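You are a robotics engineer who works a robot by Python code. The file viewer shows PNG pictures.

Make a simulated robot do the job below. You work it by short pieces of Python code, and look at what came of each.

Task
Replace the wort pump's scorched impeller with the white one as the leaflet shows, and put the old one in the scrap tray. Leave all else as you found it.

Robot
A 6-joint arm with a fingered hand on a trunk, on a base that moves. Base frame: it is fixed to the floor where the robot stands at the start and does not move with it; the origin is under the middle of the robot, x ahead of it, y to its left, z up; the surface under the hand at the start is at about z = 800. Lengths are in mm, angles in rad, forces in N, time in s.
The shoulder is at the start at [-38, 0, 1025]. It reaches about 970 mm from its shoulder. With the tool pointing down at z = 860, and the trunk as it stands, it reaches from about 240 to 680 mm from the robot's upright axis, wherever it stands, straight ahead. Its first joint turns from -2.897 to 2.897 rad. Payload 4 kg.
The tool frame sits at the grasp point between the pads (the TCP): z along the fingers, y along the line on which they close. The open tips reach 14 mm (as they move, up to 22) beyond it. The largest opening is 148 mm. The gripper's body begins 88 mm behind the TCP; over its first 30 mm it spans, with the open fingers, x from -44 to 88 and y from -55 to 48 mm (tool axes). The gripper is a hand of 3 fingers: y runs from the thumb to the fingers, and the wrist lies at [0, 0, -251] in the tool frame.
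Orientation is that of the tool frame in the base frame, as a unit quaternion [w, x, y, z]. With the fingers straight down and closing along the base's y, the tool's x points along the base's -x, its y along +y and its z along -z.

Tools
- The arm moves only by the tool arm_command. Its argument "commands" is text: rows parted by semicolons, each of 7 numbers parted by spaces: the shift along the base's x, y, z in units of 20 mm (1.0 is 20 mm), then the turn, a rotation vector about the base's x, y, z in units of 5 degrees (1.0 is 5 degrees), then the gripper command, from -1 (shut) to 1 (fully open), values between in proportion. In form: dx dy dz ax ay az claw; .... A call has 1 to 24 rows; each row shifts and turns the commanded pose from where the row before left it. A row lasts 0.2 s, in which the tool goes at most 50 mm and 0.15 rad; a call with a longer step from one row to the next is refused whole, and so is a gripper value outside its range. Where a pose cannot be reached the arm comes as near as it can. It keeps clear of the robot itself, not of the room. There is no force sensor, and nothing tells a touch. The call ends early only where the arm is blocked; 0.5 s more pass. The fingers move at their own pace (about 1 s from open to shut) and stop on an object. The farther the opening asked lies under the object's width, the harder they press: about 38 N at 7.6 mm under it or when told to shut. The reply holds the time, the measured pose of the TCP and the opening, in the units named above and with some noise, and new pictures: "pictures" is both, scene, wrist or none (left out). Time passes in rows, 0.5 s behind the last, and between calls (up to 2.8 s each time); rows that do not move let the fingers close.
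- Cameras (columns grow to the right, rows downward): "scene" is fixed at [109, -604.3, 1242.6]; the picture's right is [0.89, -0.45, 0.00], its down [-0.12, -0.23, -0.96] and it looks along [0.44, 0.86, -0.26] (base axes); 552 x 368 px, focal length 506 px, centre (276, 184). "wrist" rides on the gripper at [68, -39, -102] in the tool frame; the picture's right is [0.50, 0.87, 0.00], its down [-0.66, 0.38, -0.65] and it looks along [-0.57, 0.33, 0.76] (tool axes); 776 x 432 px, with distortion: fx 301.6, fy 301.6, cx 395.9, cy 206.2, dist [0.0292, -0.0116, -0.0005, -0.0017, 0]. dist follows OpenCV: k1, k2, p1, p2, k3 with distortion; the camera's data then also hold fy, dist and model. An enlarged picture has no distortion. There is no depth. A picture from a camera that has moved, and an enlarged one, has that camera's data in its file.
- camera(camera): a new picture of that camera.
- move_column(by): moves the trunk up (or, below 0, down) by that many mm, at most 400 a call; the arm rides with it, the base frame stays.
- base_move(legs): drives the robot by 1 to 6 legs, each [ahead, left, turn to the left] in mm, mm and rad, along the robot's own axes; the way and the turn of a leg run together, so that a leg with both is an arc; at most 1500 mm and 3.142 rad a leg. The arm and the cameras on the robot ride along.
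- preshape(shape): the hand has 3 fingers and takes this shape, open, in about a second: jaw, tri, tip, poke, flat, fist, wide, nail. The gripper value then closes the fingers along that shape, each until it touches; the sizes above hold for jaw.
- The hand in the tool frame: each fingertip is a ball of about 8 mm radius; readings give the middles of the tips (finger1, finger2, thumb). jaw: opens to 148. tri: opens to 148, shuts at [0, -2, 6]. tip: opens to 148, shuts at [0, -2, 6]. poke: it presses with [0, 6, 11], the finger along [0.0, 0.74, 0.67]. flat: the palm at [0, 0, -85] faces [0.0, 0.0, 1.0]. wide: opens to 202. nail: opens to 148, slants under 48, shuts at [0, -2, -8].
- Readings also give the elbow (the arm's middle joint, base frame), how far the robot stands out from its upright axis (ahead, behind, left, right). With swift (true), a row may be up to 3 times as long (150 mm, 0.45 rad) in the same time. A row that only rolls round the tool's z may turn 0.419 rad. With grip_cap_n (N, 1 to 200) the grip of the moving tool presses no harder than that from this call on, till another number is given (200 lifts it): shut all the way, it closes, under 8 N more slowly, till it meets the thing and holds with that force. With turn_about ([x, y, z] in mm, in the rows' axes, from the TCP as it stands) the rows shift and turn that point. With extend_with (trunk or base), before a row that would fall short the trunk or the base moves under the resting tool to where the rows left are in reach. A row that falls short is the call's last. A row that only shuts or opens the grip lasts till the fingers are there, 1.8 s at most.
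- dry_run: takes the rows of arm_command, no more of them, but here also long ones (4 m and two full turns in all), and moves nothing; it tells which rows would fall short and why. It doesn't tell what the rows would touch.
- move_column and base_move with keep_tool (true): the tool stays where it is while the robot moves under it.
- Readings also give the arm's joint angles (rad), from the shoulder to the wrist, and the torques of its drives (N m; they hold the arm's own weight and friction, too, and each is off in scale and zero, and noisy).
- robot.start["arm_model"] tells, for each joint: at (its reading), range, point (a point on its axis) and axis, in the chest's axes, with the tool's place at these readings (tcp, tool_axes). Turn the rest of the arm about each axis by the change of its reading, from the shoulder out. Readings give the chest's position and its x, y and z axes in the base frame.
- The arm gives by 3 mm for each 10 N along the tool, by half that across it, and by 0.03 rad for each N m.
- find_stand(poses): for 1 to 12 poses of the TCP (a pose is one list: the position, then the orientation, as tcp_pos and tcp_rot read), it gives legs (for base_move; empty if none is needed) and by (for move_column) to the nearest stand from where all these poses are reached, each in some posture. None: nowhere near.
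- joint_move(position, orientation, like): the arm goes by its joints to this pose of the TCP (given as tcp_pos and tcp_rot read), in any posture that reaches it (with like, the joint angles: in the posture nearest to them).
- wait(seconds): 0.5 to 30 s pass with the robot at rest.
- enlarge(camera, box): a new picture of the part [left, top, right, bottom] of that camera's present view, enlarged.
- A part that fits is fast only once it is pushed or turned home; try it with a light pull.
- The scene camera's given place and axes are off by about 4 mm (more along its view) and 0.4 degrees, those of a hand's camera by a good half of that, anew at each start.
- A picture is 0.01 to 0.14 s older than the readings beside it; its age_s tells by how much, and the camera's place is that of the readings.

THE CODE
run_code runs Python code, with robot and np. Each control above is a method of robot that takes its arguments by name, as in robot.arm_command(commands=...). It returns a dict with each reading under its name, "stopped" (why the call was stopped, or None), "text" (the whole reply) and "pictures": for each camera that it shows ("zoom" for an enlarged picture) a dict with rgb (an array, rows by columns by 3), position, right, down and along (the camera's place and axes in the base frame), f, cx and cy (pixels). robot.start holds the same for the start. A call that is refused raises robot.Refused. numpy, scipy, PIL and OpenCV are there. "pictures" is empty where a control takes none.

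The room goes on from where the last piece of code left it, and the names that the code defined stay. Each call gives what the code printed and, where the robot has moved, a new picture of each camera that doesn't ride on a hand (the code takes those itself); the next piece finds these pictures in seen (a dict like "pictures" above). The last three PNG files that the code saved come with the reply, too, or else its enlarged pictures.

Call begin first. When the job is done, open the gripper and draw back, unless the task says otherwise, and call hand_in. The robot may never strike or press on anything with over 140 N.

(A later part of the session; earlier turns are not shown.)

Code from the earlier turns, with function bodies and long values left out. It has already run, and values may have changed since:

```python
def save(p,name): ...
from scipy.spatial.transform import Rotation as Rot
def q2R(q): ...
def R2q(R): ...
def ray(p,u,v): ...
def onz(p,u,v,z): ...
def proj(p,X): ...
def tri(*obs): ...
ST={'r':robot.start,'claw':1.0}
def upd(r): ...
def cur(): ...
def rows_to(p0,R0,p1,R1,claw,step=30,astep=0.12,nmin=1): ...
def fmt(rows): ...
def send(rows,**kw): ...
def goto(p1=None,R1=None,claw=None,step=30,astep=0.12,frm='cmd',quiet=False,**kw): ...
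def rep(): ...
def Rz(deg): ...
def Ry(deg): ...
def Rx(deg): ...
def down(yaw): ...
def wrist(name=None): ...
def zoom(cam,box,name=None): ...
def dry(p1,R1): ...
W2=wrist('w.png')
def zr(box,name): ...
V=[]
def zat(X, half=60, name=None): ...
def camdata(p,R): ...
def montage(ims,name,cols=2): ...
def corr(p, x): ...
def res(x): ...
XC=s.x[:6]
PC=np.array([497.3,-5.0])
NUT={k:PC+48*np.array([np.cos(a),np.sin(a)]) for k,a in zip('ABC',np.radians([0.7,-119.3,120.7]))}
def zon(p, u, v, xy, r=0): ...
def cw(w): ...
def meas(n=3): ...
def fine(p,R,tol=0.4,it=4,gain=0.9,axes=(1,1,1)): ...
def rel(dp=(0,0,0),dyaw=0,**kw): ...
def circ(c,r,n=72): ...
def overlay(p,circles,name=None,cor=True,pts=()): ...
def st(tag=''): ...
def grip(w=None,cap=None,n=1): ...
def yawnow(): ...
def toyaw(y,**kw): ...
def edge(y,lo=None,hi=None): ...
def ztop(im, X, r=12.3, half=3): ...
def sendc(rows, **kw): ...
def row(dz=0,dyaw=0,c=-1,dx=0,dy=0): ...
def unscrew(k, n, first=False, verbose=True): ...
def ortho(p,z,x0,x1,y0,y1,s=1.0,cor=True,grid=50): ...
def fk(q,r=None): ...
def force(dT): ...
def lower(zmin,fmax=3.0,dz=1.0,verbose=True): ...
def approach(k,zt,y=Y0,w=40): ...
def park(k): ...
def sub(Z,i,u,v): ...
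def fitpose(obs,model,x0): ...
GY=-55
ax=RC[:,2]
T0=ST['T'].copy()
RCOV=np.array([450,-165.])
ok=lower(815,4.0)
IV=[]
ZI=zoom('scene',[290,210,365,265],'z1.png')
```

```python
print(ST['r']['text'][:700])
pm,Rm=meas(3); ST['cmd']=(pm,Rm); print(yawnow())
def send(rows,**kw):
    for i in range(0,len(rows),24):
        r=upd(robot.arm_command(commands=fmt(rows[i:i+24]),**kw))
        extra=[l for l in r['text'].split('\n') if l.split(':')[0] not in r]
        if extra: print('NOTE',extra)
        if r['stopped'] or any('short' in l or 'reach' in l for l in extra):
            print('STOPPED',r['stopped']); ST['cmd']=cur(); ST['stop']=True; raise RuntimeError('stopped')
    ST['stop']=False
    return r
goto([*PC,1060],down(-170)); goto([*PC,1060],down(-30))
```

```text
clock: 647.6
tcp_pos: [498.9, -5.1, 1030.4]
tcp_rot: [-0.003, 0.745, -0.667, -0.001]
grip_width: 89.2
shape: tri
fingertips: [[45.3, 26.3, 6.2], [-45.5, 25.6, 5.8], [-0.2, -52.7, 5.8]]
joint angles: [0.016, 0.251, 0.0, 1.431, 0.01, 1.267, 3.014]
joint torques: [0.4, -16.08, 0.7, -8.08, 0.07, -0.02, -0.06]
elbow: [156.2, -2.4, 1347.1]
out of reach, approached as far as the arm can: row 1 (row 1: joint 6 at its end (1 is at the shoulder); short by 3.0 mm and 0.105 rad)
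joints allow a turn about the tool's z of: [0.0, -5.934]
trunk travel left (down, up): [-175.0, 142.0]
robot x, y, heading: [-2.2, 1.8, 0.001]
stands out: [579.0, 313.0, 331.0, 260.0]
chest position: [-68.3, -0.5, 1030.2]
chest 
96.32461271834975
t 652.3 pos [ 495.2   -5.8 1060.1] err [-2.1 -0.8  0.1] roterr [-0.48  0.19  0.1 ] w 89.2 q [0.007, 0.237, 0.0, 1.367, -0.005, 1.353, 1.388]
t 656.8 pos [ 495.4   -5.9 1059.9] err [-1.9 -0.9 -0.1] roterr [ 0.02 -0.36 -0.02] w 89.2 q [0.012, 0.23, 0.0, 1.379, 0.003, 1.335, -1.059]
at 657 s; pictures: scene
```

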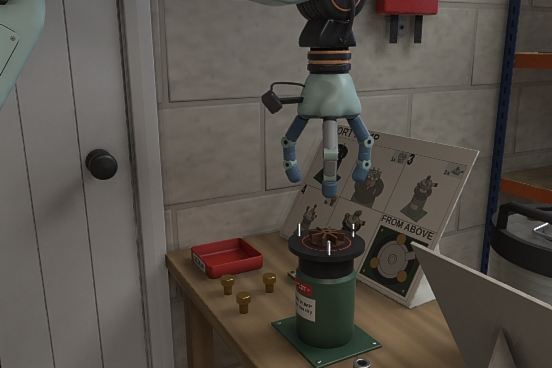

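```python
def offs(n=8,amp=3,apply=False):
    E=[];RE=[]
    for i in range(n):
        rel([0,0,amp*(1 if i%2==0 else -1)],quiet=True); p,R=cur(); E.append(p-ST['cmd'][0]); RE.append(Rot.from_matrix(R@ST['cmd'][1].T).as_rotvec())
    E=np.array(E);RE=np.array(RE); print('off',E.mean(0),'sd',E.std(0),'rot',np.degrees(RE.mean(0)))
    if apply: ST['cmd']=(ST['cmd'][0]+E.mean(0),Rot.from_rotvec(RE.mean(0)).as_matrix()@ST['cmd'][1])
offs(10,apply=True); print(ST['r']['robot x, y, heading'],ST['r']['chest position'])
ob={'sA':{0:None,1:(1456,78)},'sB':{0:(115,102),2:(691,566)},'sC':{0:(696,90),1:(881,90),2:None},'hub':{0:(404,236),1:(1170,225),2:(394,676)},'shaft':{0:(408,226),1:(1168,213),2:(393,667)}}
ob['sA'][2]=(119,510); ob['sA'].pop(0); ob['sC'].pop(2)
for k,o in ob.items():
    print(k,tri(*[sub(IV,i,*uv) for i,uv in o.items()]))
for nm,uv,xy,r in [('hub',(270,145),PC,0),('L',(149,205),PC,0),('R',(391,205),PC,0),('disc top front',(270,241),PC,26),('disc bot',(270,254),PC,26),('sB top',(284,207),NUT['B'],0),('sB bot',(283,296),NUT['B'],0),('sA top',(445,92),NUT['A'],0),('sC top',(83,91),NUT['C'],0)]:
    print(nm,zon(ZI,*uv,xy,r))
```

```text
off [-1.01 -0.14 -0.31] sd [0.745 0.488 0.68 ] rot [ 0.022 -0.362 -0.117]
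[-2.2, 1.8, 0.001] [-68.2, -0.4, 1030.2]
sA (array([545.582,  -4.272, 981.777]), [0.4, 0.4])
sB (array([474.426, -46.876, 978.418]), [0.7, 0.7])
sC (array([472.206,  35.398, 979.662]), [0.3, 0.3])
hub (array([497.336,  -5.639, 975.93 ]), [0.8, 0.7, 1.2])
shaft (array([497.298,  -5.179, 972.336]), [0.7, 0.7, 1.1])
hub (np.float64(975.2), np.float64(2.1))
L (np.float64(960.1), np.float64(-24.6))
R (np.float64(962.5), np.float64(29.4))
disc top front (np.float64(962.8), np.float64(2.7))
disc bot (np.float64(959.8), np.float64(2.8))
sB top (np.float64(979.5), np.float64(2.2))
sB bot (np.float64(959.4), np.float64(2.5))
sA top (np.float64(979.7), np.float64(1.8))
sC top (np.float64(978.7), np.float64(2.0))
at 662 s; pictures: scene
```

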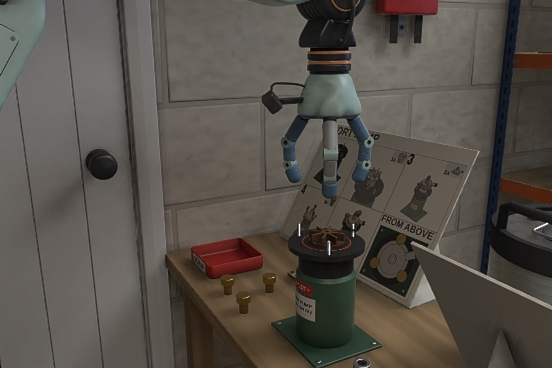

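```python
YI=-66.8
goto([*PC,1010],down(YI),claw=cw(68)); goto([*PC,978],down(YI),step=6)
ok=lower(966,2.5); print(ok)
rel([0,0,2.0]); st()
zat([*PC,970],95,'z1.png'); zoom('scene',[285,200,375,265],'z2.png')
```

```text
t 663.4 pos [ 497.8   -5.2 1010.7] err [ 0.5 -0.2  0.7] roterr [ 0.1  -0.06 -0.04] w 67.4 q [0.014, 0.265, 0.0, 1.471, 0.003, 1.216, -0.421]
t 665.0 pos [497.2  -6.5 978.1] err [-0.1 -1.5  0.1] roterr [ 0.1  -0.06  0.21] w 67.4 q [0.014, 0.29, 0.0, 1.525, 0.005, 1.14, -0.424]
cmd 977.0 [497.4, -6.0, 977.3] [ 0.2  0.1 -0.5] 67.4
cmd 976.0 [497.8, -5.6, 976.0] [-0.2 -0.2  0.4] 67.4
cmd 975.0 [497.7, -6.4, 975.3] [-0.3  0.  -0.1] 67.4
cmd 974.0 [496.2, -5.5, 975.7] [-1.1  0.7 -1.7] 67.5
cmd 973.0 [496.3, -5.6, 975.5] [-0.4  0.5 -6. ] 67.6
True
t 669.0 pos [496.1  -5.6 975.7] err [-1.2 -0.6  0.7] roterr [0.   0.   0.06] w 68.7 q [0.012, 0.291, 0.0, 1.534, 0.003, 1.127, -0.421]
 pos [496.2  -5.6 975.7] err [-1.1 -0.6  0.7] rot [0.  0.  0.1] T [  0.12 -16.52   0.59  -7.3    0.08   0.1   -0.09] w 68.7 F [[35.8, 21.1, 6.0], [-35.2, 20.9, 5.7], [0.0, -41.8, 5.3]]
at 670 s; pictures: scene, z1.png, z2.png
```

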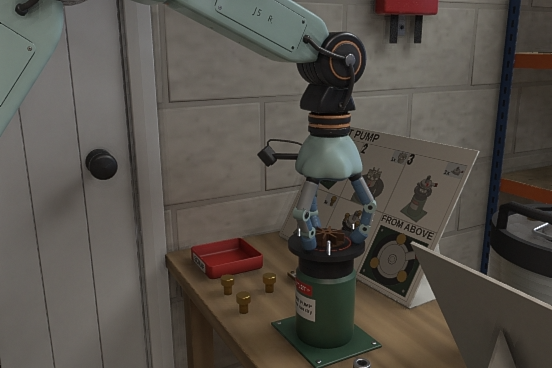

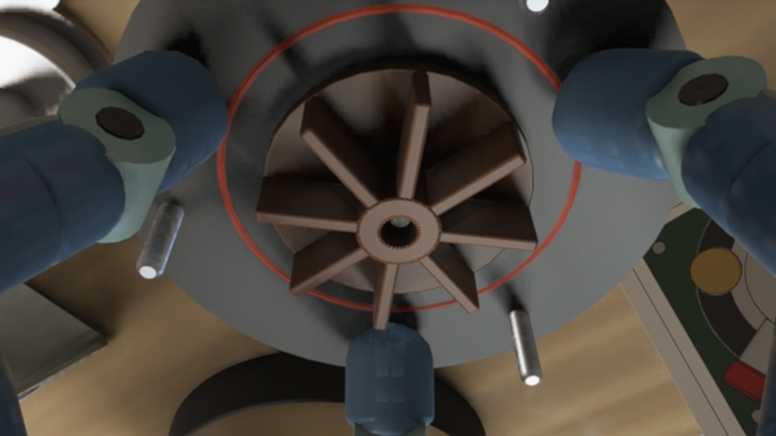

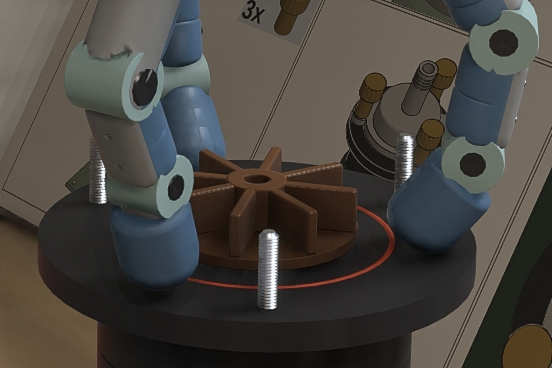

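```python
rel([0,0,0.7],quiet=True); meas(2); T0=ST['T'].copy()
grip(58); grip(None,6); st(); print(force(ST['T']-T0))
zat([*PC,970],95,'z1.png'); zoom('scene',[285,200,375,265],'z2.png')
```

```text
pos [496.8  -5.8 976.2] err [-0.5 -0.8  0.5] rot [0.2 0.1 0.1] T [  0.76 -17.27   0.55  -7.66  -0.18   0.13  -0.08] w 49.2 F [[28.8, 17.2, 6.2], [-27.2, 15.6, 5.4], [-0.3, -31.4, 5.6]]
[-0.562 -0.994  0.679]
at 675 s; pictures: scene, z1.png, z2.png
```

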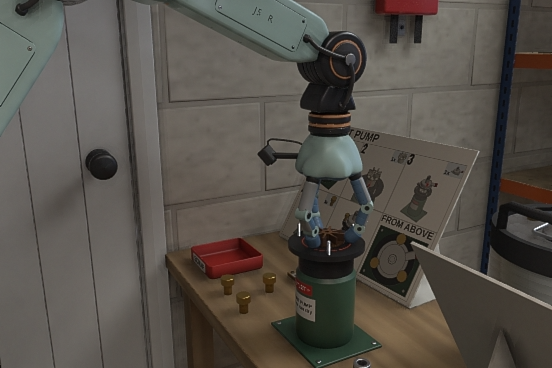

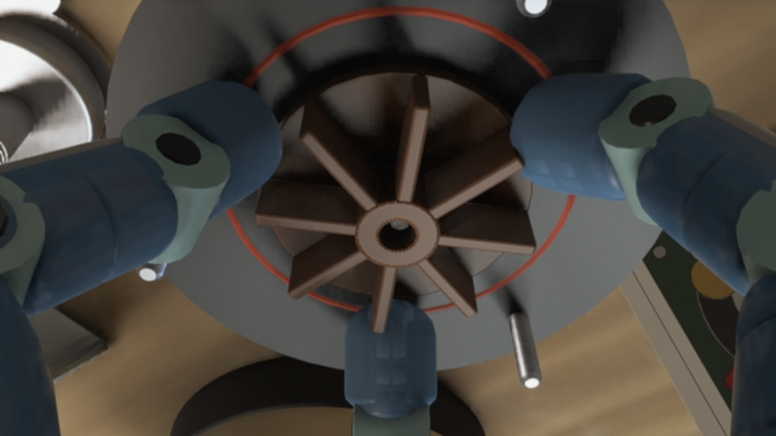

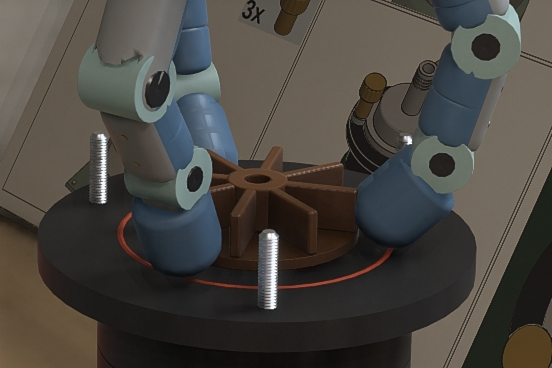

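```python
def lift(n,dz=2,fmax=12,T0=None):
    for i in range(n):
        rel([0,0,dz],quiet=True); r=ST['r']; F=force(np.array(r['joint torques'])-T0); print('%.1f'%ST['cmd'][0][2],r['tcp_pos'],F.round(1),r['grip_width'],r['fingertips'])
        if F[2]>fmax or np.hypot(F[0],F[1])>6: return False
    return True
lift(5,2,12,T0)
zoom('wrist',[230,90,570,280],'z1.png'); zoom('scene',[285,200,375,265],'z2.png')
```

```text
977.7 [498.0, -6.8, 977.4] [-0.2 -0.4  1.5] 49.2 [[28.8, 17.2, 6.2], [-27.2, 15.6, 5.4], [-0.3, -31.4, 5.6]]
979.7 [497.1, -5.0, 978.9] [-0.2 -0.3  1.1] 49.5 [[28.8, 17.2, 6.2], [-27.2, 15.6, 5.4], [-0.3, -31.4, 5.6]]
981.7 [497.1, -6.0, 981.1] [-0.1 -0.2  1.1] 49.5 [[28.8, 17.2, 6.2], [-27.2, 15.6, 5.4], [-0.3, -31.4, 5.6]]
983.7 [497.9, -4.9, 984.7] [ 0.1 -0.2  0.9] 49.5 [[28.8, 17.2, 6.2], [-27.2, 15.6, 5.4], [-0.3, -31.4, 5.6]]
985.7 [497.6, -4.5, 985.5] [-0.1  0.1  1.1] 49.2 [[28.8, 17.2, 6.2], [-27.2, 15.6, 5.4], [-0.3, -31.4, 5.6]]
at 677 s; pictures: scene, z1.png, z2.png
```

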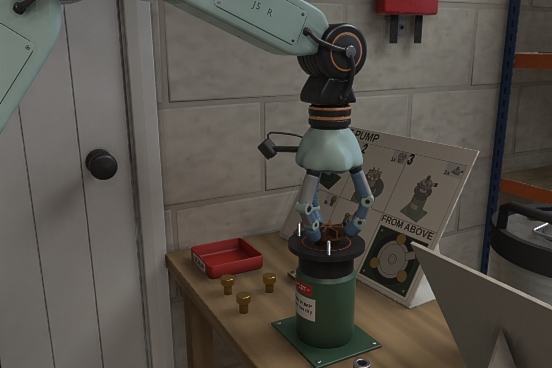

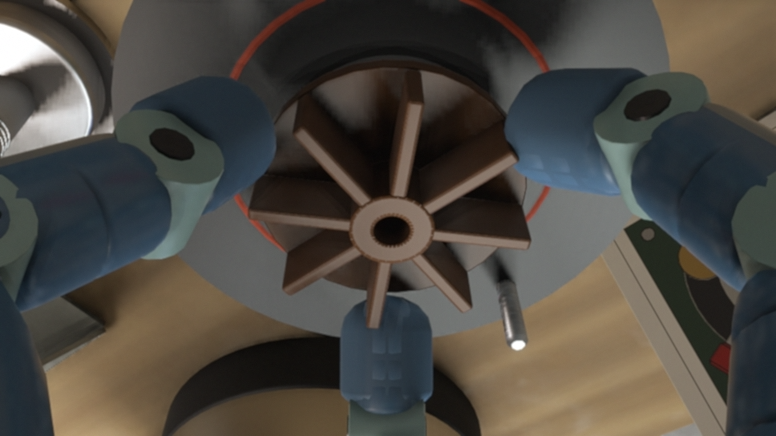

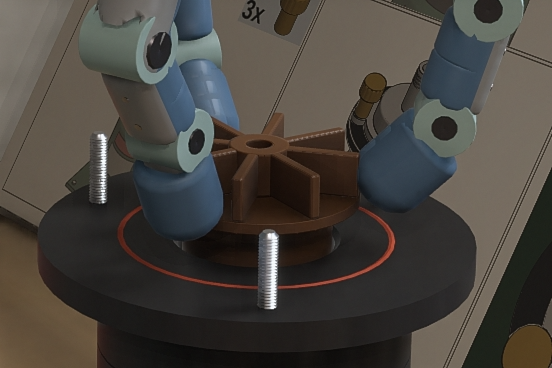

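```python
lift(7,3,8,T0)
a=zoom('scene',[285,185,375,265]); w1=zoom('wrist',[230,90,570,280])
lift(6,2,8,T0)
b=zoom('scene',[285,185,375,265]); w2=zoom('wrist',[230,90,570,280])
montage([a,b],'m.png'); montage([w1,w2],'m2.png')
```

```text
988.7 [497.5, -5.8, 988.5] [0.1 0.1 1.2] 49.2 [[28.8, 17.2, 6.2], [-27.2, 15.6, 5.4], [-0.3, -31.4, 5.6]]
991.7 [498.2, -5.9, 991.8] [ 0.3 -0.3  0.8] 49.2 [[28.8, 17.2, 6.2], [-27.2, 15.6, 5.4], [-0.3, -31.4, 5.6]]
994.7 [497.0, -5.6, 994.8] [ 0.2 -0.2  0.7] 49.2 [[28.8, 17.2, 6.2], [-27.2, 15.6, 5.4], [-0.3, -31.4, 5.6]]
997.7 [497.3, -6.6, 998.4] [ 0.1 -0.   1.3] 49.2 [[28.8, 17.2, 6.2], [-27.2, 15.6, 5.4], [-0.3, -31.4, 5.6]]
1000.7 [496.9, -4.3, 1001.2] [ 0.2 -0.   0.9] 49.2 [[28.8, 17.2, 6.2], [-27.2, 15.6, 5.4], [-0.3, -31.4, 5.6]]
1003.7 [498.0, -5.1, 1004.4] [ 0.4 -0.1  0.8] 49.2 [[28.8, 17.2, 6.2], [-27.2, 15.6, 5.4], [-0.3, -31.4, 5.6]]
1006.7 [497.6, -6.4, 1006.6] [-0.2 -0.4  1.6] 49.1 [[29.7, 15.4, 6.4], [-27.2, 15.6, 5.4], [-0.3, -31.4, 5.6]]
1008.7 [497.1, -5.0, 1008.6] [-0.1 -0.4  1.4] 49.1 [[29.7, 15.4, 6.4], [-27.2, 15.6, 5.4], [-0.3, -31.4, 5.6]]
1010.7 [497.6, -5.8, 1010.9] [ 0.3 -0.2  1. ] 49.3 [[29.7, 15.4, 6.4], [-27.2, 15.6, 5.4], [-0.3, -31.4, 5.6]]
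1012.7 [497.6, -4.8, 1013.1] [ 0.2 -0.3  0.8] 49.3 [[29.7, 15.4, 6.4], [-27.2, 15.6, 5.4], [-0.3, -31.4, 5.6]]
1014.7 [497.7, -4.4, 1015.3] [0.2 0.1 0.9] 49.3 [[29.7, 15.4, 6.4], [-27.2, 15.6, 5.4], [-0.3, -31.4, 5.6]]
1016.7 [498.4, -4.8, 1016.0] [0.3 0.  0.7] 49.3 [[29.7, 15.4, 6.4], [-27.2, 15.6, 5.4], [-0.3, -31.4, 5.6]]
1018.7 [497.7, -5.4, 1019.1] [0.2 0.1 0.9] 49.3 [[29.7, 15.4, 6.4], [-27.2, 15.6, 5.4], [-0.3, -31.4, 5.6]]
at 684 s; pictures: scene, m.png, m2.png
```

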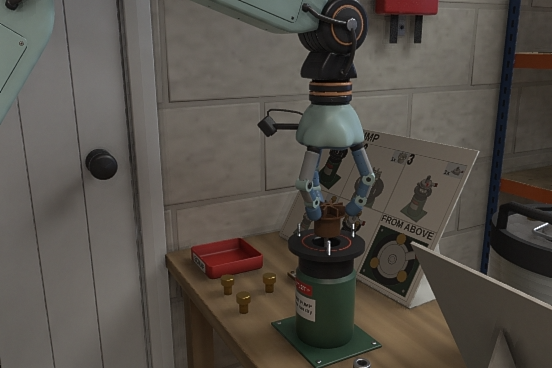

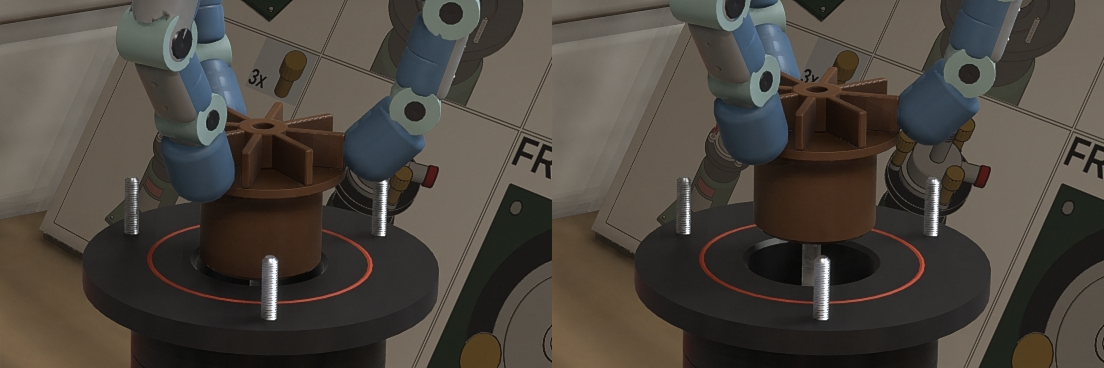

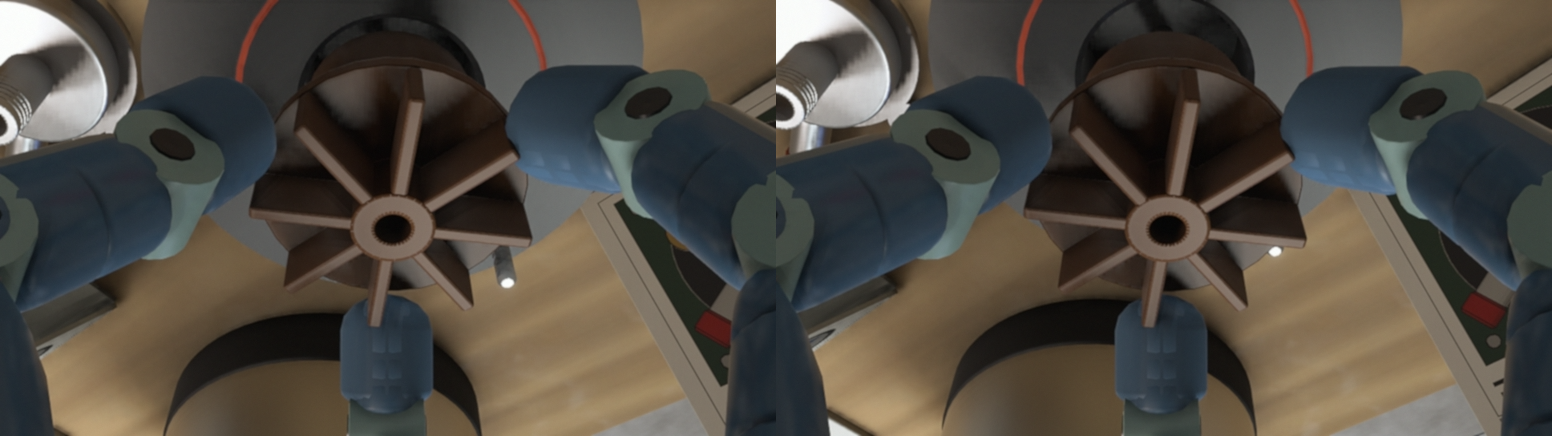

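```python
rel([0,0,22],step=3); print(ST['r']['fingertips'])
print('table edge/wall',onz(corr(W2,XC),660,8,800),onz(corr(W2,XC),640,50,800),onz(corr(V[1],XC),566,224,800),onz(corr(V[1],XC),440,268,800))
for uv in [(460,202),(527,171),(545,222),(485,247)]: print('tray',onz(corr(V[1],XC),*uv,828))
goto([480,120,1040],down(-50),step=12,astep=0.04)
goto([460,315,960],down(-30),step=14,astep=0.04); print(ST['r']['fingertips'])
wrist('w.png')
```

```text
t 686.2 pos [ 496.3   -3.7 1041.6] err [-1.   1.3  0.9] roterr [0.22 0.13 0.06] w 49.3 q [0.012, 0.246, 0.0, 1.407, 0.003, 1.299, -0.421]
[[29.7, 15.4, 6.4], [-27.2, 15.6, 5.4], [-0.3, -31.4, 5.6]]
table edge/wall [506.016 450.627 800.   ] [555.965 451.245 800.   ] [367.025 432.658 800.   ] [635.382 437.982 800.   ]
tray [519.26  254.911 828.   ]
tray [404.837 247.403 828.   ]
tray [404.218 374.527 828.   ]
tray [519.814 386.363 828.   ]
t 688.8 pos [ 480.8  120.6 1038.6] err [ 0.8  0.6 -1.4] roterr [ 0.1  -0.05  0.2 ] w 48.6 q [-0.255, 0.243, 0.0, 1.428, -0.049, 1.288, -0.436]
t 692.5 pos [461.7 315.3 960.1] err [1.7 0.3 0.1] roterr [0.36 0.02 0.2 ] w 48.6 q [-0.604, 0.483, 0.0, 1.306, -0.108, 1.194, -0.415]
[[28.7, 17.0, 5.6], [-27.2, 15.6, 5.4], [-0.3, -31.4, 5.6]]
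at 692 s; pictures: scene, w.png
```

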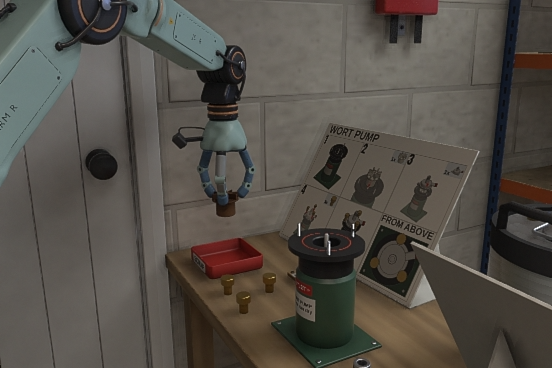

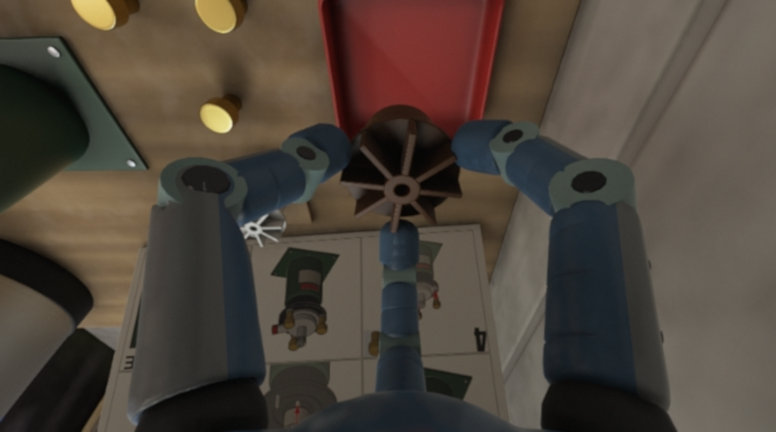

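```python
goto([460,318,857],down(-30),step=10)
ok=lower(840,1.8); print(ok)
if ok:
    grip(56); grip(68); rel([0,0,80],step=10)
    zoom('scene',[180,200,300,300],'z1.png')
```

```text
t 695.1 pos [461.3 318.8 857.8] err [1.3 0.8 0.8] roterr [0.36 0.02 0.09] w 48.6 q [-0.588, 0.597, 0.0, 1.415, -0.119, 0.97, -0.401]
cmd 856.0 [460.4, 317.2, 857.0] [ 0.2  0.3 -0.3] 49.3
cmd 855.0 [461.6, 319.4, 854.0] [ 0.2 -0.  -0.3] 49.3
cmd 854.0 [461.6, 319.4, 853.9] [ 0.4  0.1 -0.9] 49.3
cmd 853.0 [462.1, 318.2, 853.8] [ 0.2 -0.1 -0.4] 49.3
cmd 852.0 [461.3, 318.5, 851.0] [ 0.2 -0.  -0. ] 49.3
cmd 851.0 [461.2, 318.4, 851.0] [ 0.1 -0.1  0.2] 49.3
cmd 850.0 [461.1, 318.7, 850.8] [-0.1 -0.3  0.3] 49.3
cmd 849.0 [461.2, 318.6, 850.4] [-0.1 -0.  -2.1] 49.7
True
t 703.4 pos [460.2 318.5 928.7] err [ 0.2  0.5 -0.3] roterr [0.06 0.22 0.09] w 67.1 q [-0.604, 0.517, 0.0, 1.34, -0.115, 1.133, -0.405]
at 703 s; pictures: scene, z1.png
```

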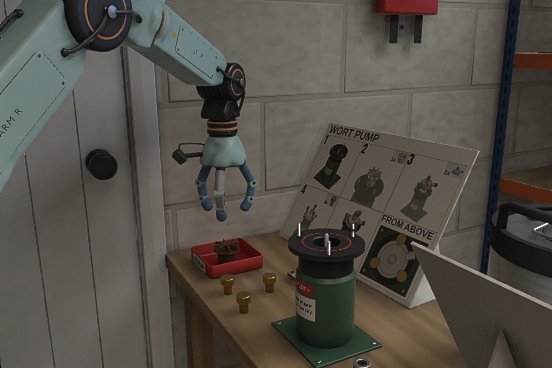

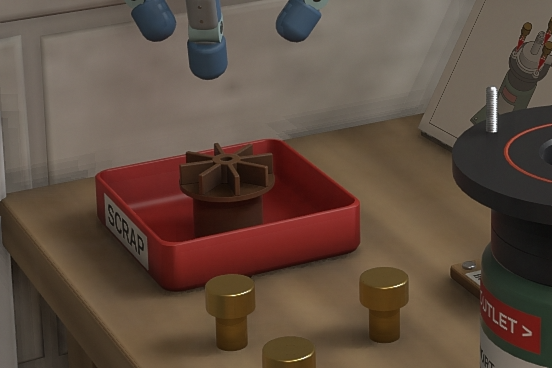

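```python
NV=[]
goto([500,260,960],down(-30),quiet=True)
for y in (-30,-100,30):
    goto([583,176,930],down(y),claw=cw(70)); NV.append(zat([589,176,845],55))
goto([583,176,1050],down(-30),quiet=True)
goto([*PC,1050],down(-30)); NV.append(zat([*PC,960],60))
montage(NV,'m.png')
ZSH=zoom('scene',[290,210,365,265],'z1.png')
```

```text
t 705.9 pos [583.7 177.5 929.4] err [ 0.7  1.5 -0.6] roterr [0.09 0.33 0.09] w 68.5 q [-0.293, 0.665, 0.0, 1.019, -0.054, 1.281, -0.745]
t 708.4 pos [583.4 177.3 928.7] err [ 0.4  1.3 -1.3] roterr [-0.15  0.18  0.27] w 68.5 q [-0.293, 0.663, 0.0, 1.025, -0.058, 1.276, 0.475]
t 712.5 pos [582.7 175.8 930.3] err [-0.3 -0.2  0.3] roterr [0.08 0.14 0.6 ] w 68.5 q [-0.293, 0.663, 0.0, 1.023, -0.054, 1.278, -1.798]
t 716.5 pos [ 498.5   -2.7 1050. ] err [1.2 2.3 0. ] roterr [0.25 0.05 0.34] w 68.5 q [0.01, 0.246, 0.0, 1.384, 0.007, 1.325, -1.065]
at 716 s; pictures: scene, m.png, z1.png
```

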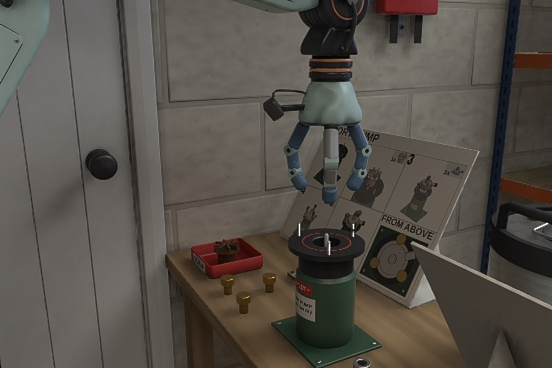

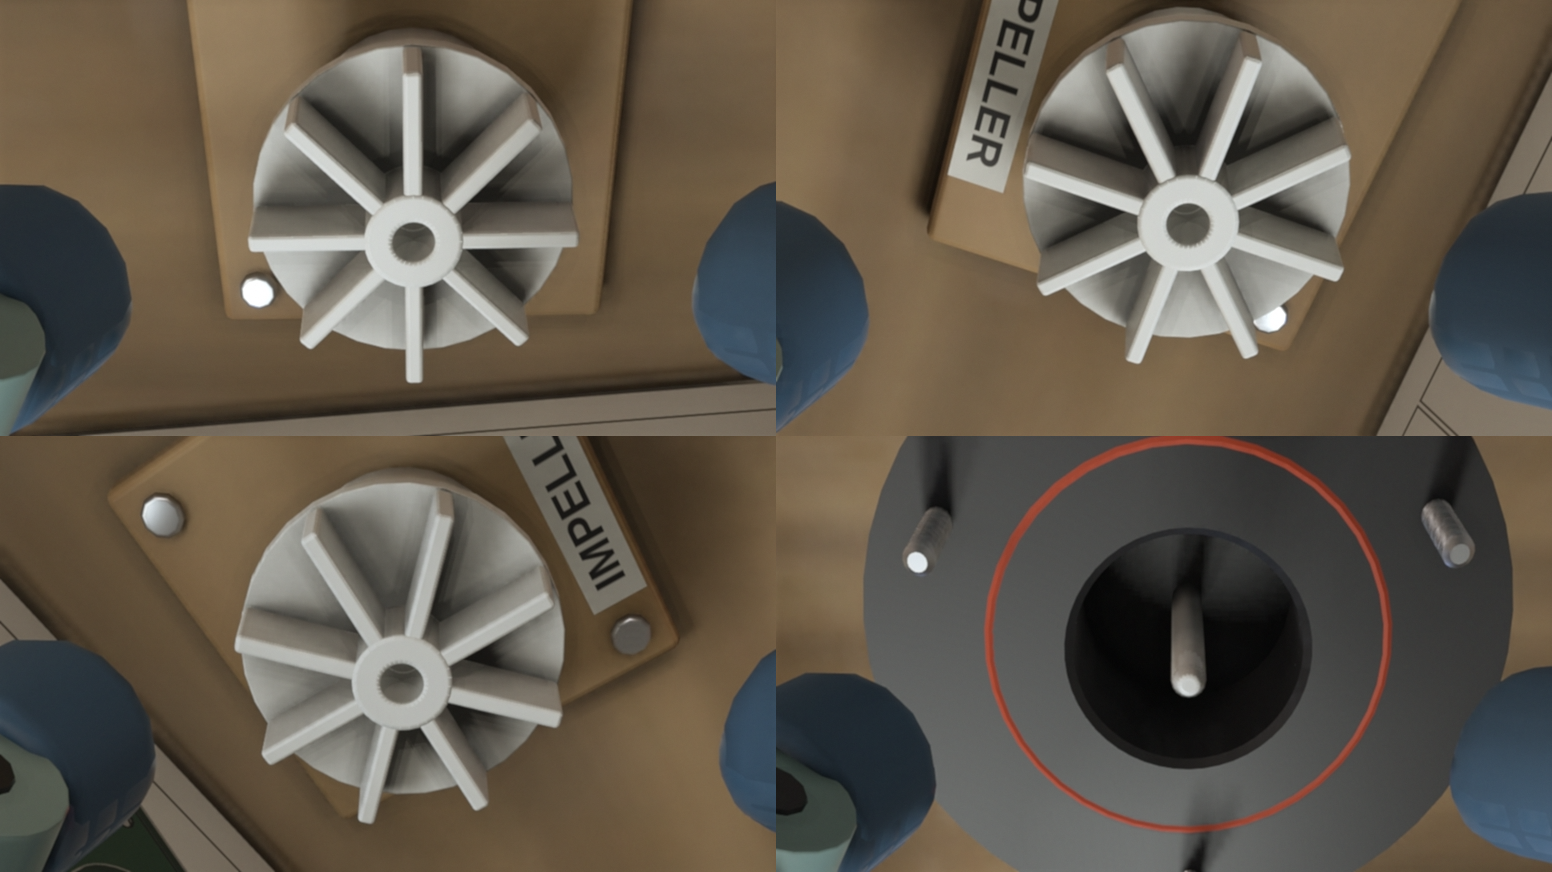

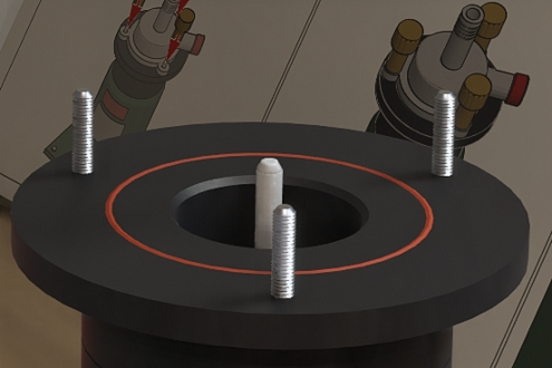

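```python
N,e=tri(sub(NV,0,413,241),sub(NV,1,1188,224),sub(NV,2,401,683)); print(N,e)
for i,(a_,b_) in enumerate([((412,74),(414,380)),((1113,70),(1250,354)),((447,515),(366,820))]):
    d=onz(*sub(NV,i,*b_),N[2])-onz(*sub(NV,i,*a_),N[2]); print(np.degrees(np.arctan2(d[1],d[0]))%45,np.linalg.norm(d))
print('shaft',onz(*sub(NV,3,1187,684),972.3),'sB',onz(*sub(NV,3,917,562),979),'sC',onz(*sub(NV,3,1461,553),979))
goto([N[0],N[1],1050],down(YI),quiet=True); goto([N[0],N[1],N[2]+35],down(YI),step=20,claw=cw(68))
goto([N[0],N[1],N[2]-3],down(YI),step=6); st()
zoom('wrist',[230,90,570,280],'z1.png')
```

```text
[589.202 176.365 855.111] [0.7, 0.9, 0.3]
0.9390822829665411 52.125399029569635
1.2710751862364802 52.04918116643969
0.9543468242546638 52.30078383770962
shaft [495.722  -6.578 972.3  ] sB [473.227 -48.535 979.   ] sC [471.485  35.311 979.   ]
t 720.3 pos [589.2 176.6 889.5] err [-0.002  0.235 -0.611] roterr [-0.07  0.32  0.21] w 66.9 q [-0.286, 0.719, 0.0, 1.037, -0.056, 1.211, -0.106]
t 722.1 pos [589.6 175.9 851.9] err [ 0.398 -0.465 -0.211] roterr [-0.07  0.32  0.21] w 66.9 q [-0.283, 0.756, 0.0, 1.075, -0.058, 1.134, -0.105]
 pos [589.5 176.  852.1] err [ 0.3 -0.4 -0. ] rot [-0.1  0.3  0.2] T [ -0.89 -22.84   0.5   -7.68   0.06   0.    -0.08] w 66.9 F [[36.6, 21.3, 6.3], [-36.7, 21.2, 7.3], [0.3, -42.5, 5.2]]
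at 723 s; pictures: scene, z1.png
```

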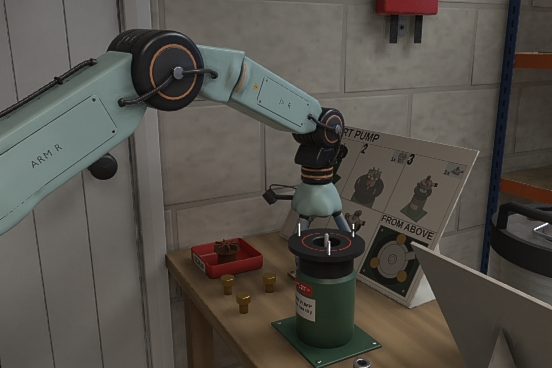

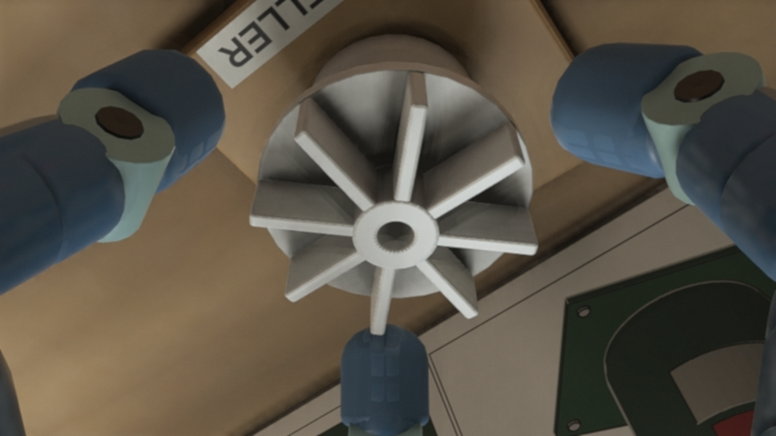

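```python
rel([0,0,-2],quiet=True); meas(2); T0=ST['T'].copy()
w0=zoom('wrist',[230,90,570,280])
grip(58); grip(None,6); st()
w1=zoom('wrist',[230,90,570,280])
lift(4,2,8,T0)
w2=zoom('wrist',[230,90,570,280])
lift(10,4,8,T0)
w3=zoom('wrist',[230,90,570,280])
montage([w0,w1,w2,w3],'m.png')
```

```text
pos [590.2 175.3 849.4] err [ 1.  -1.1 -0.7] rot [-0.1  0.3  0.2] T [ -0.92 -23.46   0.57  -8.04   0.04  -0.02  -0.08] w 49.3 F [[28.6, 15.4, 6.1], [-27.0, 16.1, 5.8], [-0.5, -32.0, 5.4]]
852.1 [589.7, 177.4, 851.2] [ 0.  -0.3  0.8] 49.4 [[27.1, 17.4, 6.2], [-27.0, 16.1, 5.8], [-0.5, -32.0, 5.4]]
854.1 [588.1, 176.2, 853.2] [-0.2 -0.3  1.6] 49.4 [[27.1, 17.4, 6.2], [-27.0, 16.1, 5.8], [-0.5, -32.0, 5.4]]
856.1 [587.6, 175.9, 855.4] [-0.2 -0.2  1.7] 49.4 [[27.1, 17.4, 6.2], [-27.0, 16.1, 5.8], [-0.5, -32.0, 5.4]]
858.1 [589.0, 176.8, 857.7] [0.  0.  0.9] 49.4 [[28.2, 15.7, 5.8], [-27.0, 16.1, 5.8], [-0.5, -32.0, 5.4]]
862.1 [589.3, 176.1, 861.2] [ 0.1 -0.   0.8] 49.5 [[28.2, 15.7, 5.8], [-27.0, 16.1, 5.8], [-0.5, -32.0, 5.4]]
866.1 [590.5, 177.4, 865.1] [0.2 0.1 0.7] 49.9 [[28.3, 15.5, 5.8], [-27.8, 16.0, 4.5], [0.0, -32.5, 5.7]]
870.1 [590.2, 176.0, 869.0] [-0.  -0.2  1.1] 49.9 [[28.3, 15.5, 5.8], [-27.8, 16.0, 4.5], [0.0, -32.5, 5.7]]
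874.1 [589.7, 177.2, 873.0] [0.3 0.3 0.3] 49.9 [[28.3, 15.5, 5.8], [-27.8, 16.0, 4.5], [0.0, -32.5, 5.7]]
878.1 [587.4, 175.3, 877.1] [0.3 0.1 0.2] 49.9 [[28.3, 15.5, 5.8], [-27.8, 16.0, 4.5], [0.0, -32.5, 5.7]]
882.1 [590.2, 175.9, 881.8] [ 0.  -0.   1.1] 49.9 [[27.3, 16.6, 5.9], [-27.9, 15.6, 6.8], [0.1, -32.0, 6.1]]
886.1 [588.6, 175.7, 885.7] [ 0.3 -0.1 -0.2] 49.9 [[27.3, 16.6, 5.9], [-27.9, 15.6, 6.8], [0.1, -32.0, 6.1]]
890.1 [589.4, 176.8, 889.2] [0.3 0.3 0.3] 49.3 [[29.3, 15.3, 6.4], [-27.9, 15.6, 6.8], [-0.1, -33.4, 6.0]]
894.1 [589.7, 176.2, 895.2] [ 0.1 -0.   1.1] 49.3 [[29.3, 15.3, 6.4], [-27.9, 15.6, 6.8], [-0.1, -33.4, 6.0]]
898.1 [590.5, 176.0, 898.2] [ 0.7  0.2 -0. ] 49.4 [[29.3, 15.3, 6.4], [-27.9, 15.6, 6.8], [-0.1, -33.4, 6.0]]
at 735 s; pictures: scene, m.png
```

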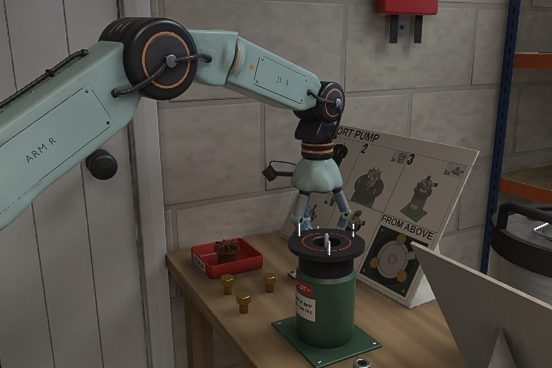

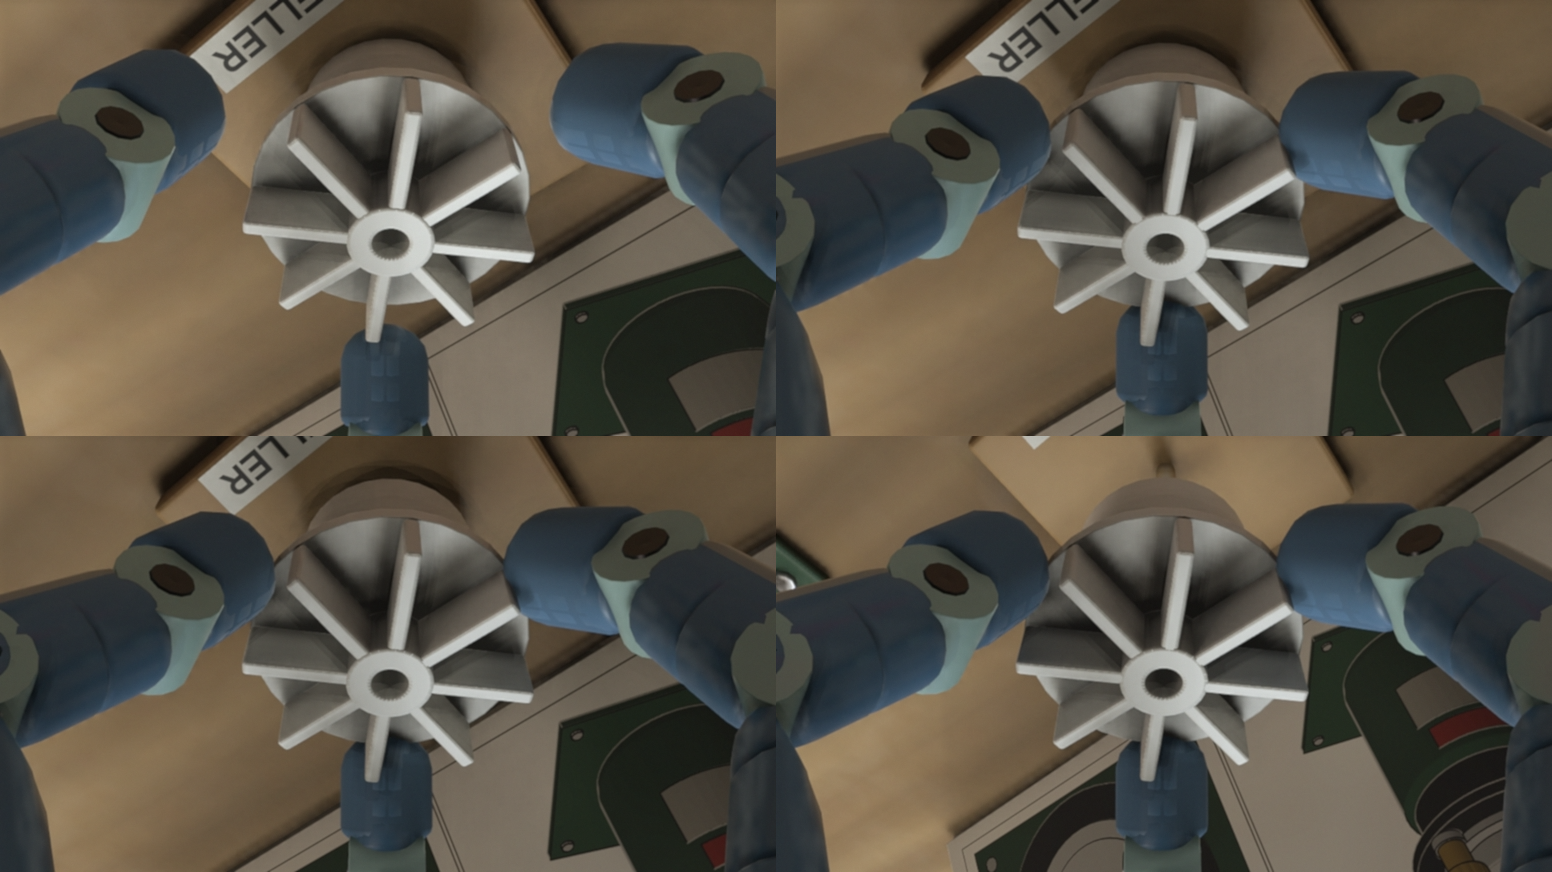

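```python
goto([589,176,930],down(YI),step=8,quiet=True); goto([560,150,1045],down(YI),step=14,quiet=True); goto([*PC,1045],down(YI),step=14,quiet=True)
goto([*PC,1017],down(YI),step=6); st()
a=zoom('scene',[295,195,365,255],'z1.png'); w=zoom('wrist',[230,70,570,260],'z2.png')
```

```text
t 742.9 pos [ 497.8   -4.  1017.6] err [0.5 1.  0.6] roterr [0.06 0.1  0.06] w 49.2 q [0.01, 0.264, 0.0, 1.454, 0.002, 1.239, -0.419]
 pos [ 498.    -4.1 1017.5] err [0.7 0.9 0.5] rot [0.1 0.1 0.1] T [  0.18 -17.22   0.57  -8.1    0.04  -0.01  -0.07] w 49.2 F [[28.2, 15.4, 6.5], [-27.9, 16.5, 5.9], [-0.1, -33.4, 6.0]]
at 744 s; pictures: scene, z1.png, z2.png
```

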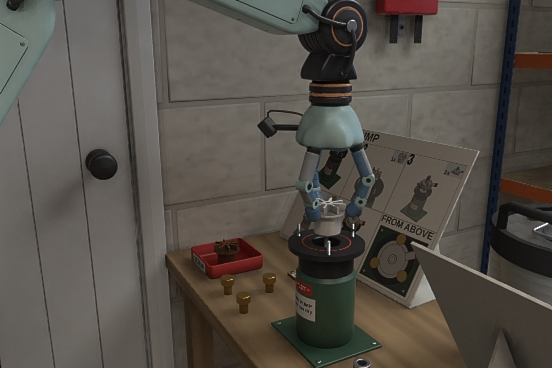

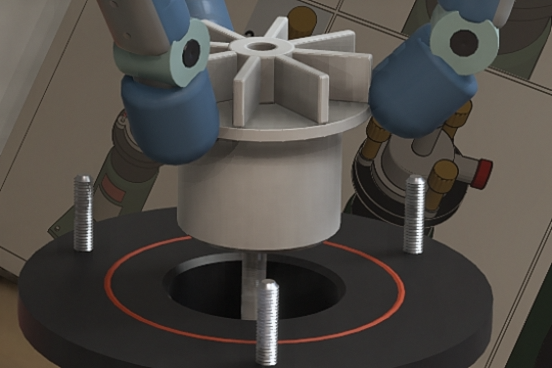

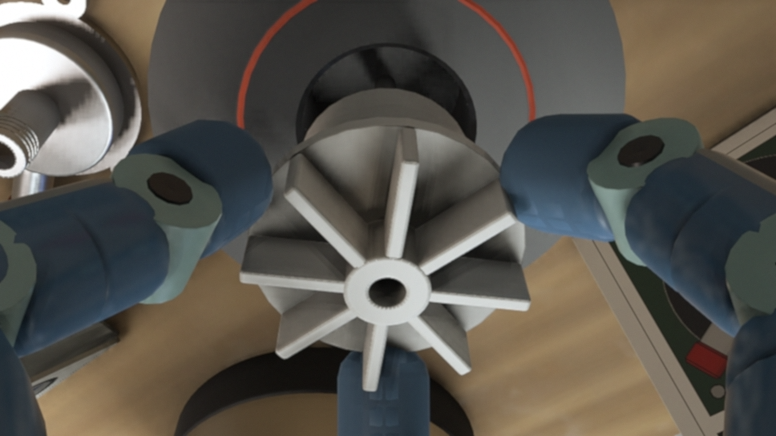

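```python
rel([-0.4,0.3,0],quiet=True)
ok=lower(1002,2.0,1.0); print(ok)
zoom('scene',[295,195,365,255],'z1.png')
```

```text
cmd 1016.0 [497.6, -4.5, 1015.4] [-0.1  0.1 -0. ] 49.2
cmd 1015.0 [497.6, -4.6, 1015.3] [ 0.2  0.1 -1.1] 49.2
cmd 1014.0 [498.3, -4.7, 1014.3] [ 0.1  0.1 -0.2] 49.2
cmd 1013.0 [498.8, -5.0, 1013.2] [ 0.   0.  -0.1] 49.2
cmd 1012.0 [498.8, -5.0, 1013.1] [ 0.1  0.1 -0.8] 49.2
cmd 1011.0 [497.7, -4.8, 1010.1] [-0.   0.   0.1] 49.2
cmd 1010.0 [498.1, -5.2, 1009.5] [ 0.5 -0.4 -0.5] 49.2
cmd 1009.0 [497.1, -4.1, 1007.9] [ 0.2 -0.4 -0.3] 49.2
cmd 1008.0 [497.1, -4.1, 1007.9] [ 0.2 -0.7 -0.1] 49.2
cmd 1007.0 [497.2, -3.7, 1008.2] [ 0.1 -0.4 -0.3] 49.2
cmd 1006.0 [498.0, -5.0, 1006.8] [-0.  -0.2  0.2] 49.2
cmd 1005.0 [498.3, -5.0, 1004.6] [0.  0.  0.1] 49.5
cmd 1004.0 [498.3, -5.0, 1004.4] [ 0.2  0.  -0.5] 49.5
cmd 1003.0 [497.8, -4.9, 1002.9] [ 0.1 -0.2  0. ] 49.5
cmd 1002.0 [496.8, -4.7, 1000.8] [ 0.1 -0.  -0.3] 49.5
False
at 752 s; pictures: scene, z1.png
```

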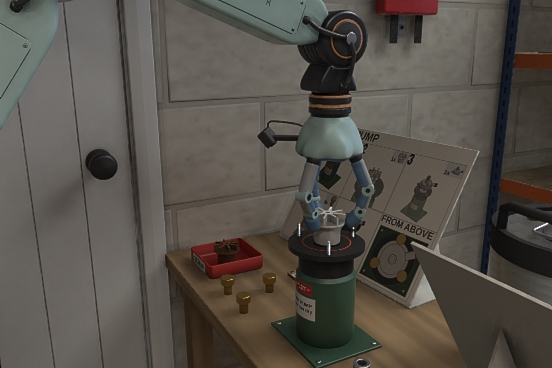

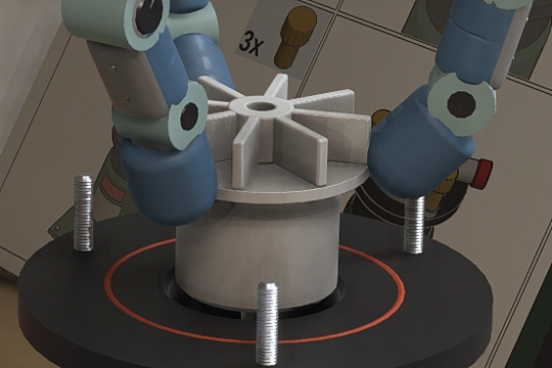

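```python
ok=lower(977,2.5,2.0); print(ok, ST['cmd'][0])
a=zoom('scene',[290,210,365,265])
if ST['cmd'][0][2]<980:
    grip(54); grip(66); rel([0,0,60],step=8)
    b=zoom('scene',[290,210,365,265]); montage([a,b,ZI],'m.png')
    zat([*PC,970],62,'z1.png')
```

```text
cmd 1000.0 [498.9, -5.6, 1000.6] [ 0.2 -0.  -0.5] 49.3
cmd 998.0 [498.0, -4.7, 997.0] [ 0.2 -0.1 -0.3] 49.3
cmd 996.0 [497.8, -3.8, 996.3] [ 0.4 -0.4 -0.6] 49.6
cmd 994.0 [497.4, -3.7, 993.8] [ 0.3 -0.2 -0.5] 49.6
cmd 992.0 [497.3, -4.3, 994.2] [ 0.  -0.1 -0.6] 49.3
cmd 990.0 [496.5, -3.5, 990.5] [ 0.   0.  -0.4] 49.3
cmd 988.0 [497.1, -5.4, 989.4] [ 0.2 -0.2 -0.4] 49.3
cmd 986.0 [497.7, -4.5, 986.3] [ 0.2 -0.2 -0.1] 49.3
cmd 984.0 [498.9, -4.3, 983.1] [ 0.2 -0.2 -0.2] 49.3
cmd 982.0 [498.4, -4.4, 982.1] [ 0.3 -0.2 -0.3] 49.3
cmd 980.0 [497.9, -4.0, 980.8] [ 0.1 -0.  -0.2] 49.3
cmd 978.0 [498.0, -4.5, 979.0] [ 0.2 -0.1 -0.4] 49.3
cmd 976.0 [497.1, -4.3, 977.4] [ 0.2 -0.1 -1. ] 49.3
False [496.9  -4.7 976. ]
t 764.1 pos [ 498.2   -3.9 1036.9] err [1.3 0.8 0.9] roterr [0.06 0.1  0.06] w 65.4 q [0.009, 0.253, 0.0, 1.415, 0.002, 1.286, -0.419]
at 764 s; pictures: scene, m.png, z1.png
```

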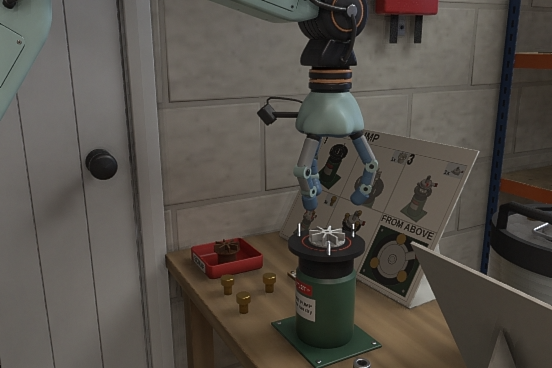

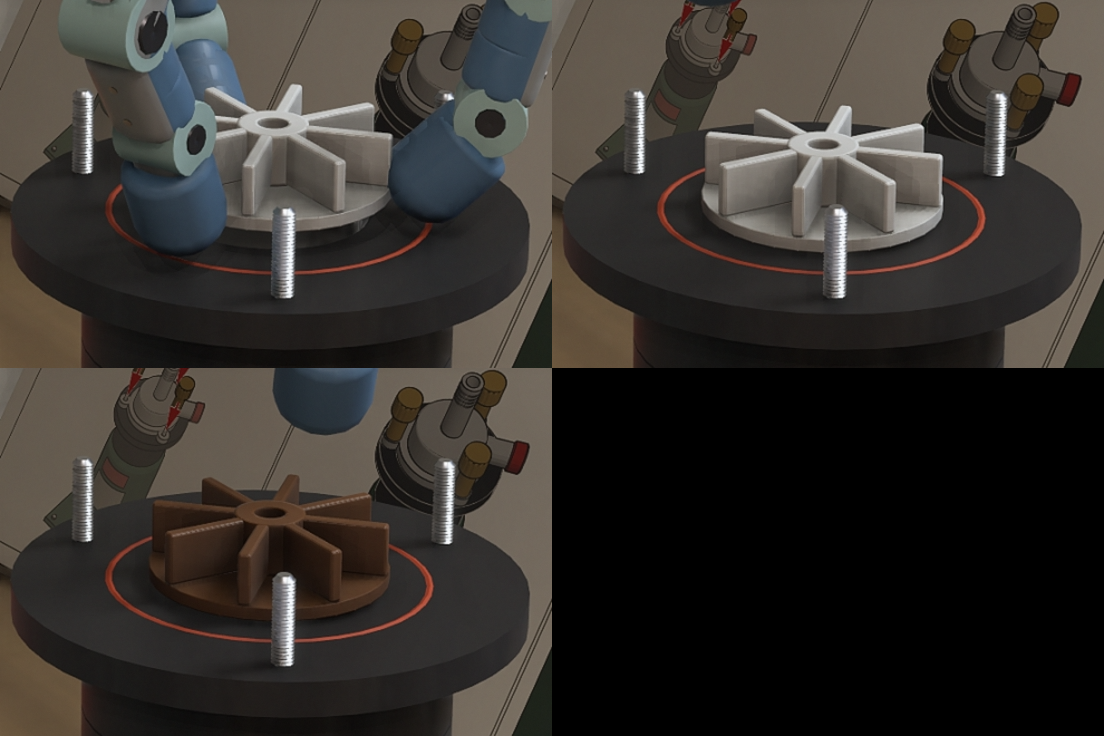

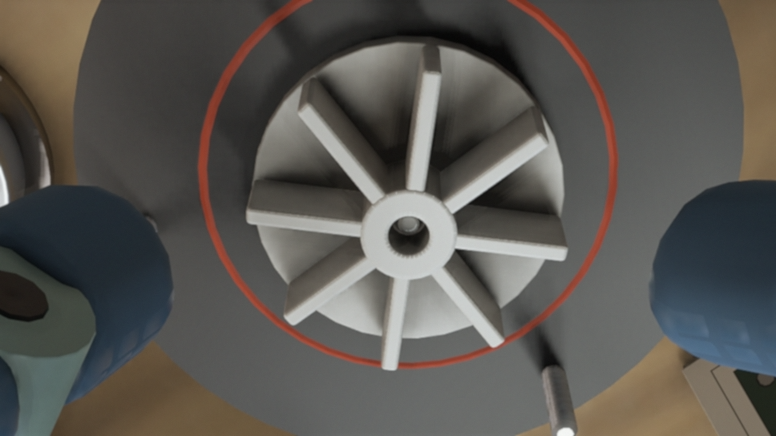

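```python
goto([*RCOV,1040],down(-55),claw=cw(100),quiet=True)
CV=[]
for y in (-25,-85,-145):
    goto([*RCOV,1040],down(y),quiet=True) if y!=-25 else None
    goto([*RCOV,1040],down(y),quiet=True); CV.append(zat([*RCOV,815],62))
goto([*RCOV,1040],down(-55),quiet=True)
goto([*RCOV,880],down(-55),claw=cw(100),step=15); CV.append(zat([*RCOV,815],100))
montage(CV,'m.png')
```

```text
t 777.6 pos [ 451.2 -165.3  880.3] err [ 1.2 -0.3  0.3] roterr [0.05 0.1  0.13] w 97.5 q [0.346, 0.37, 0.0, 1.721, 0.084, 0.876, -1.007]
at 778 s; pictures: scene, m.png
```

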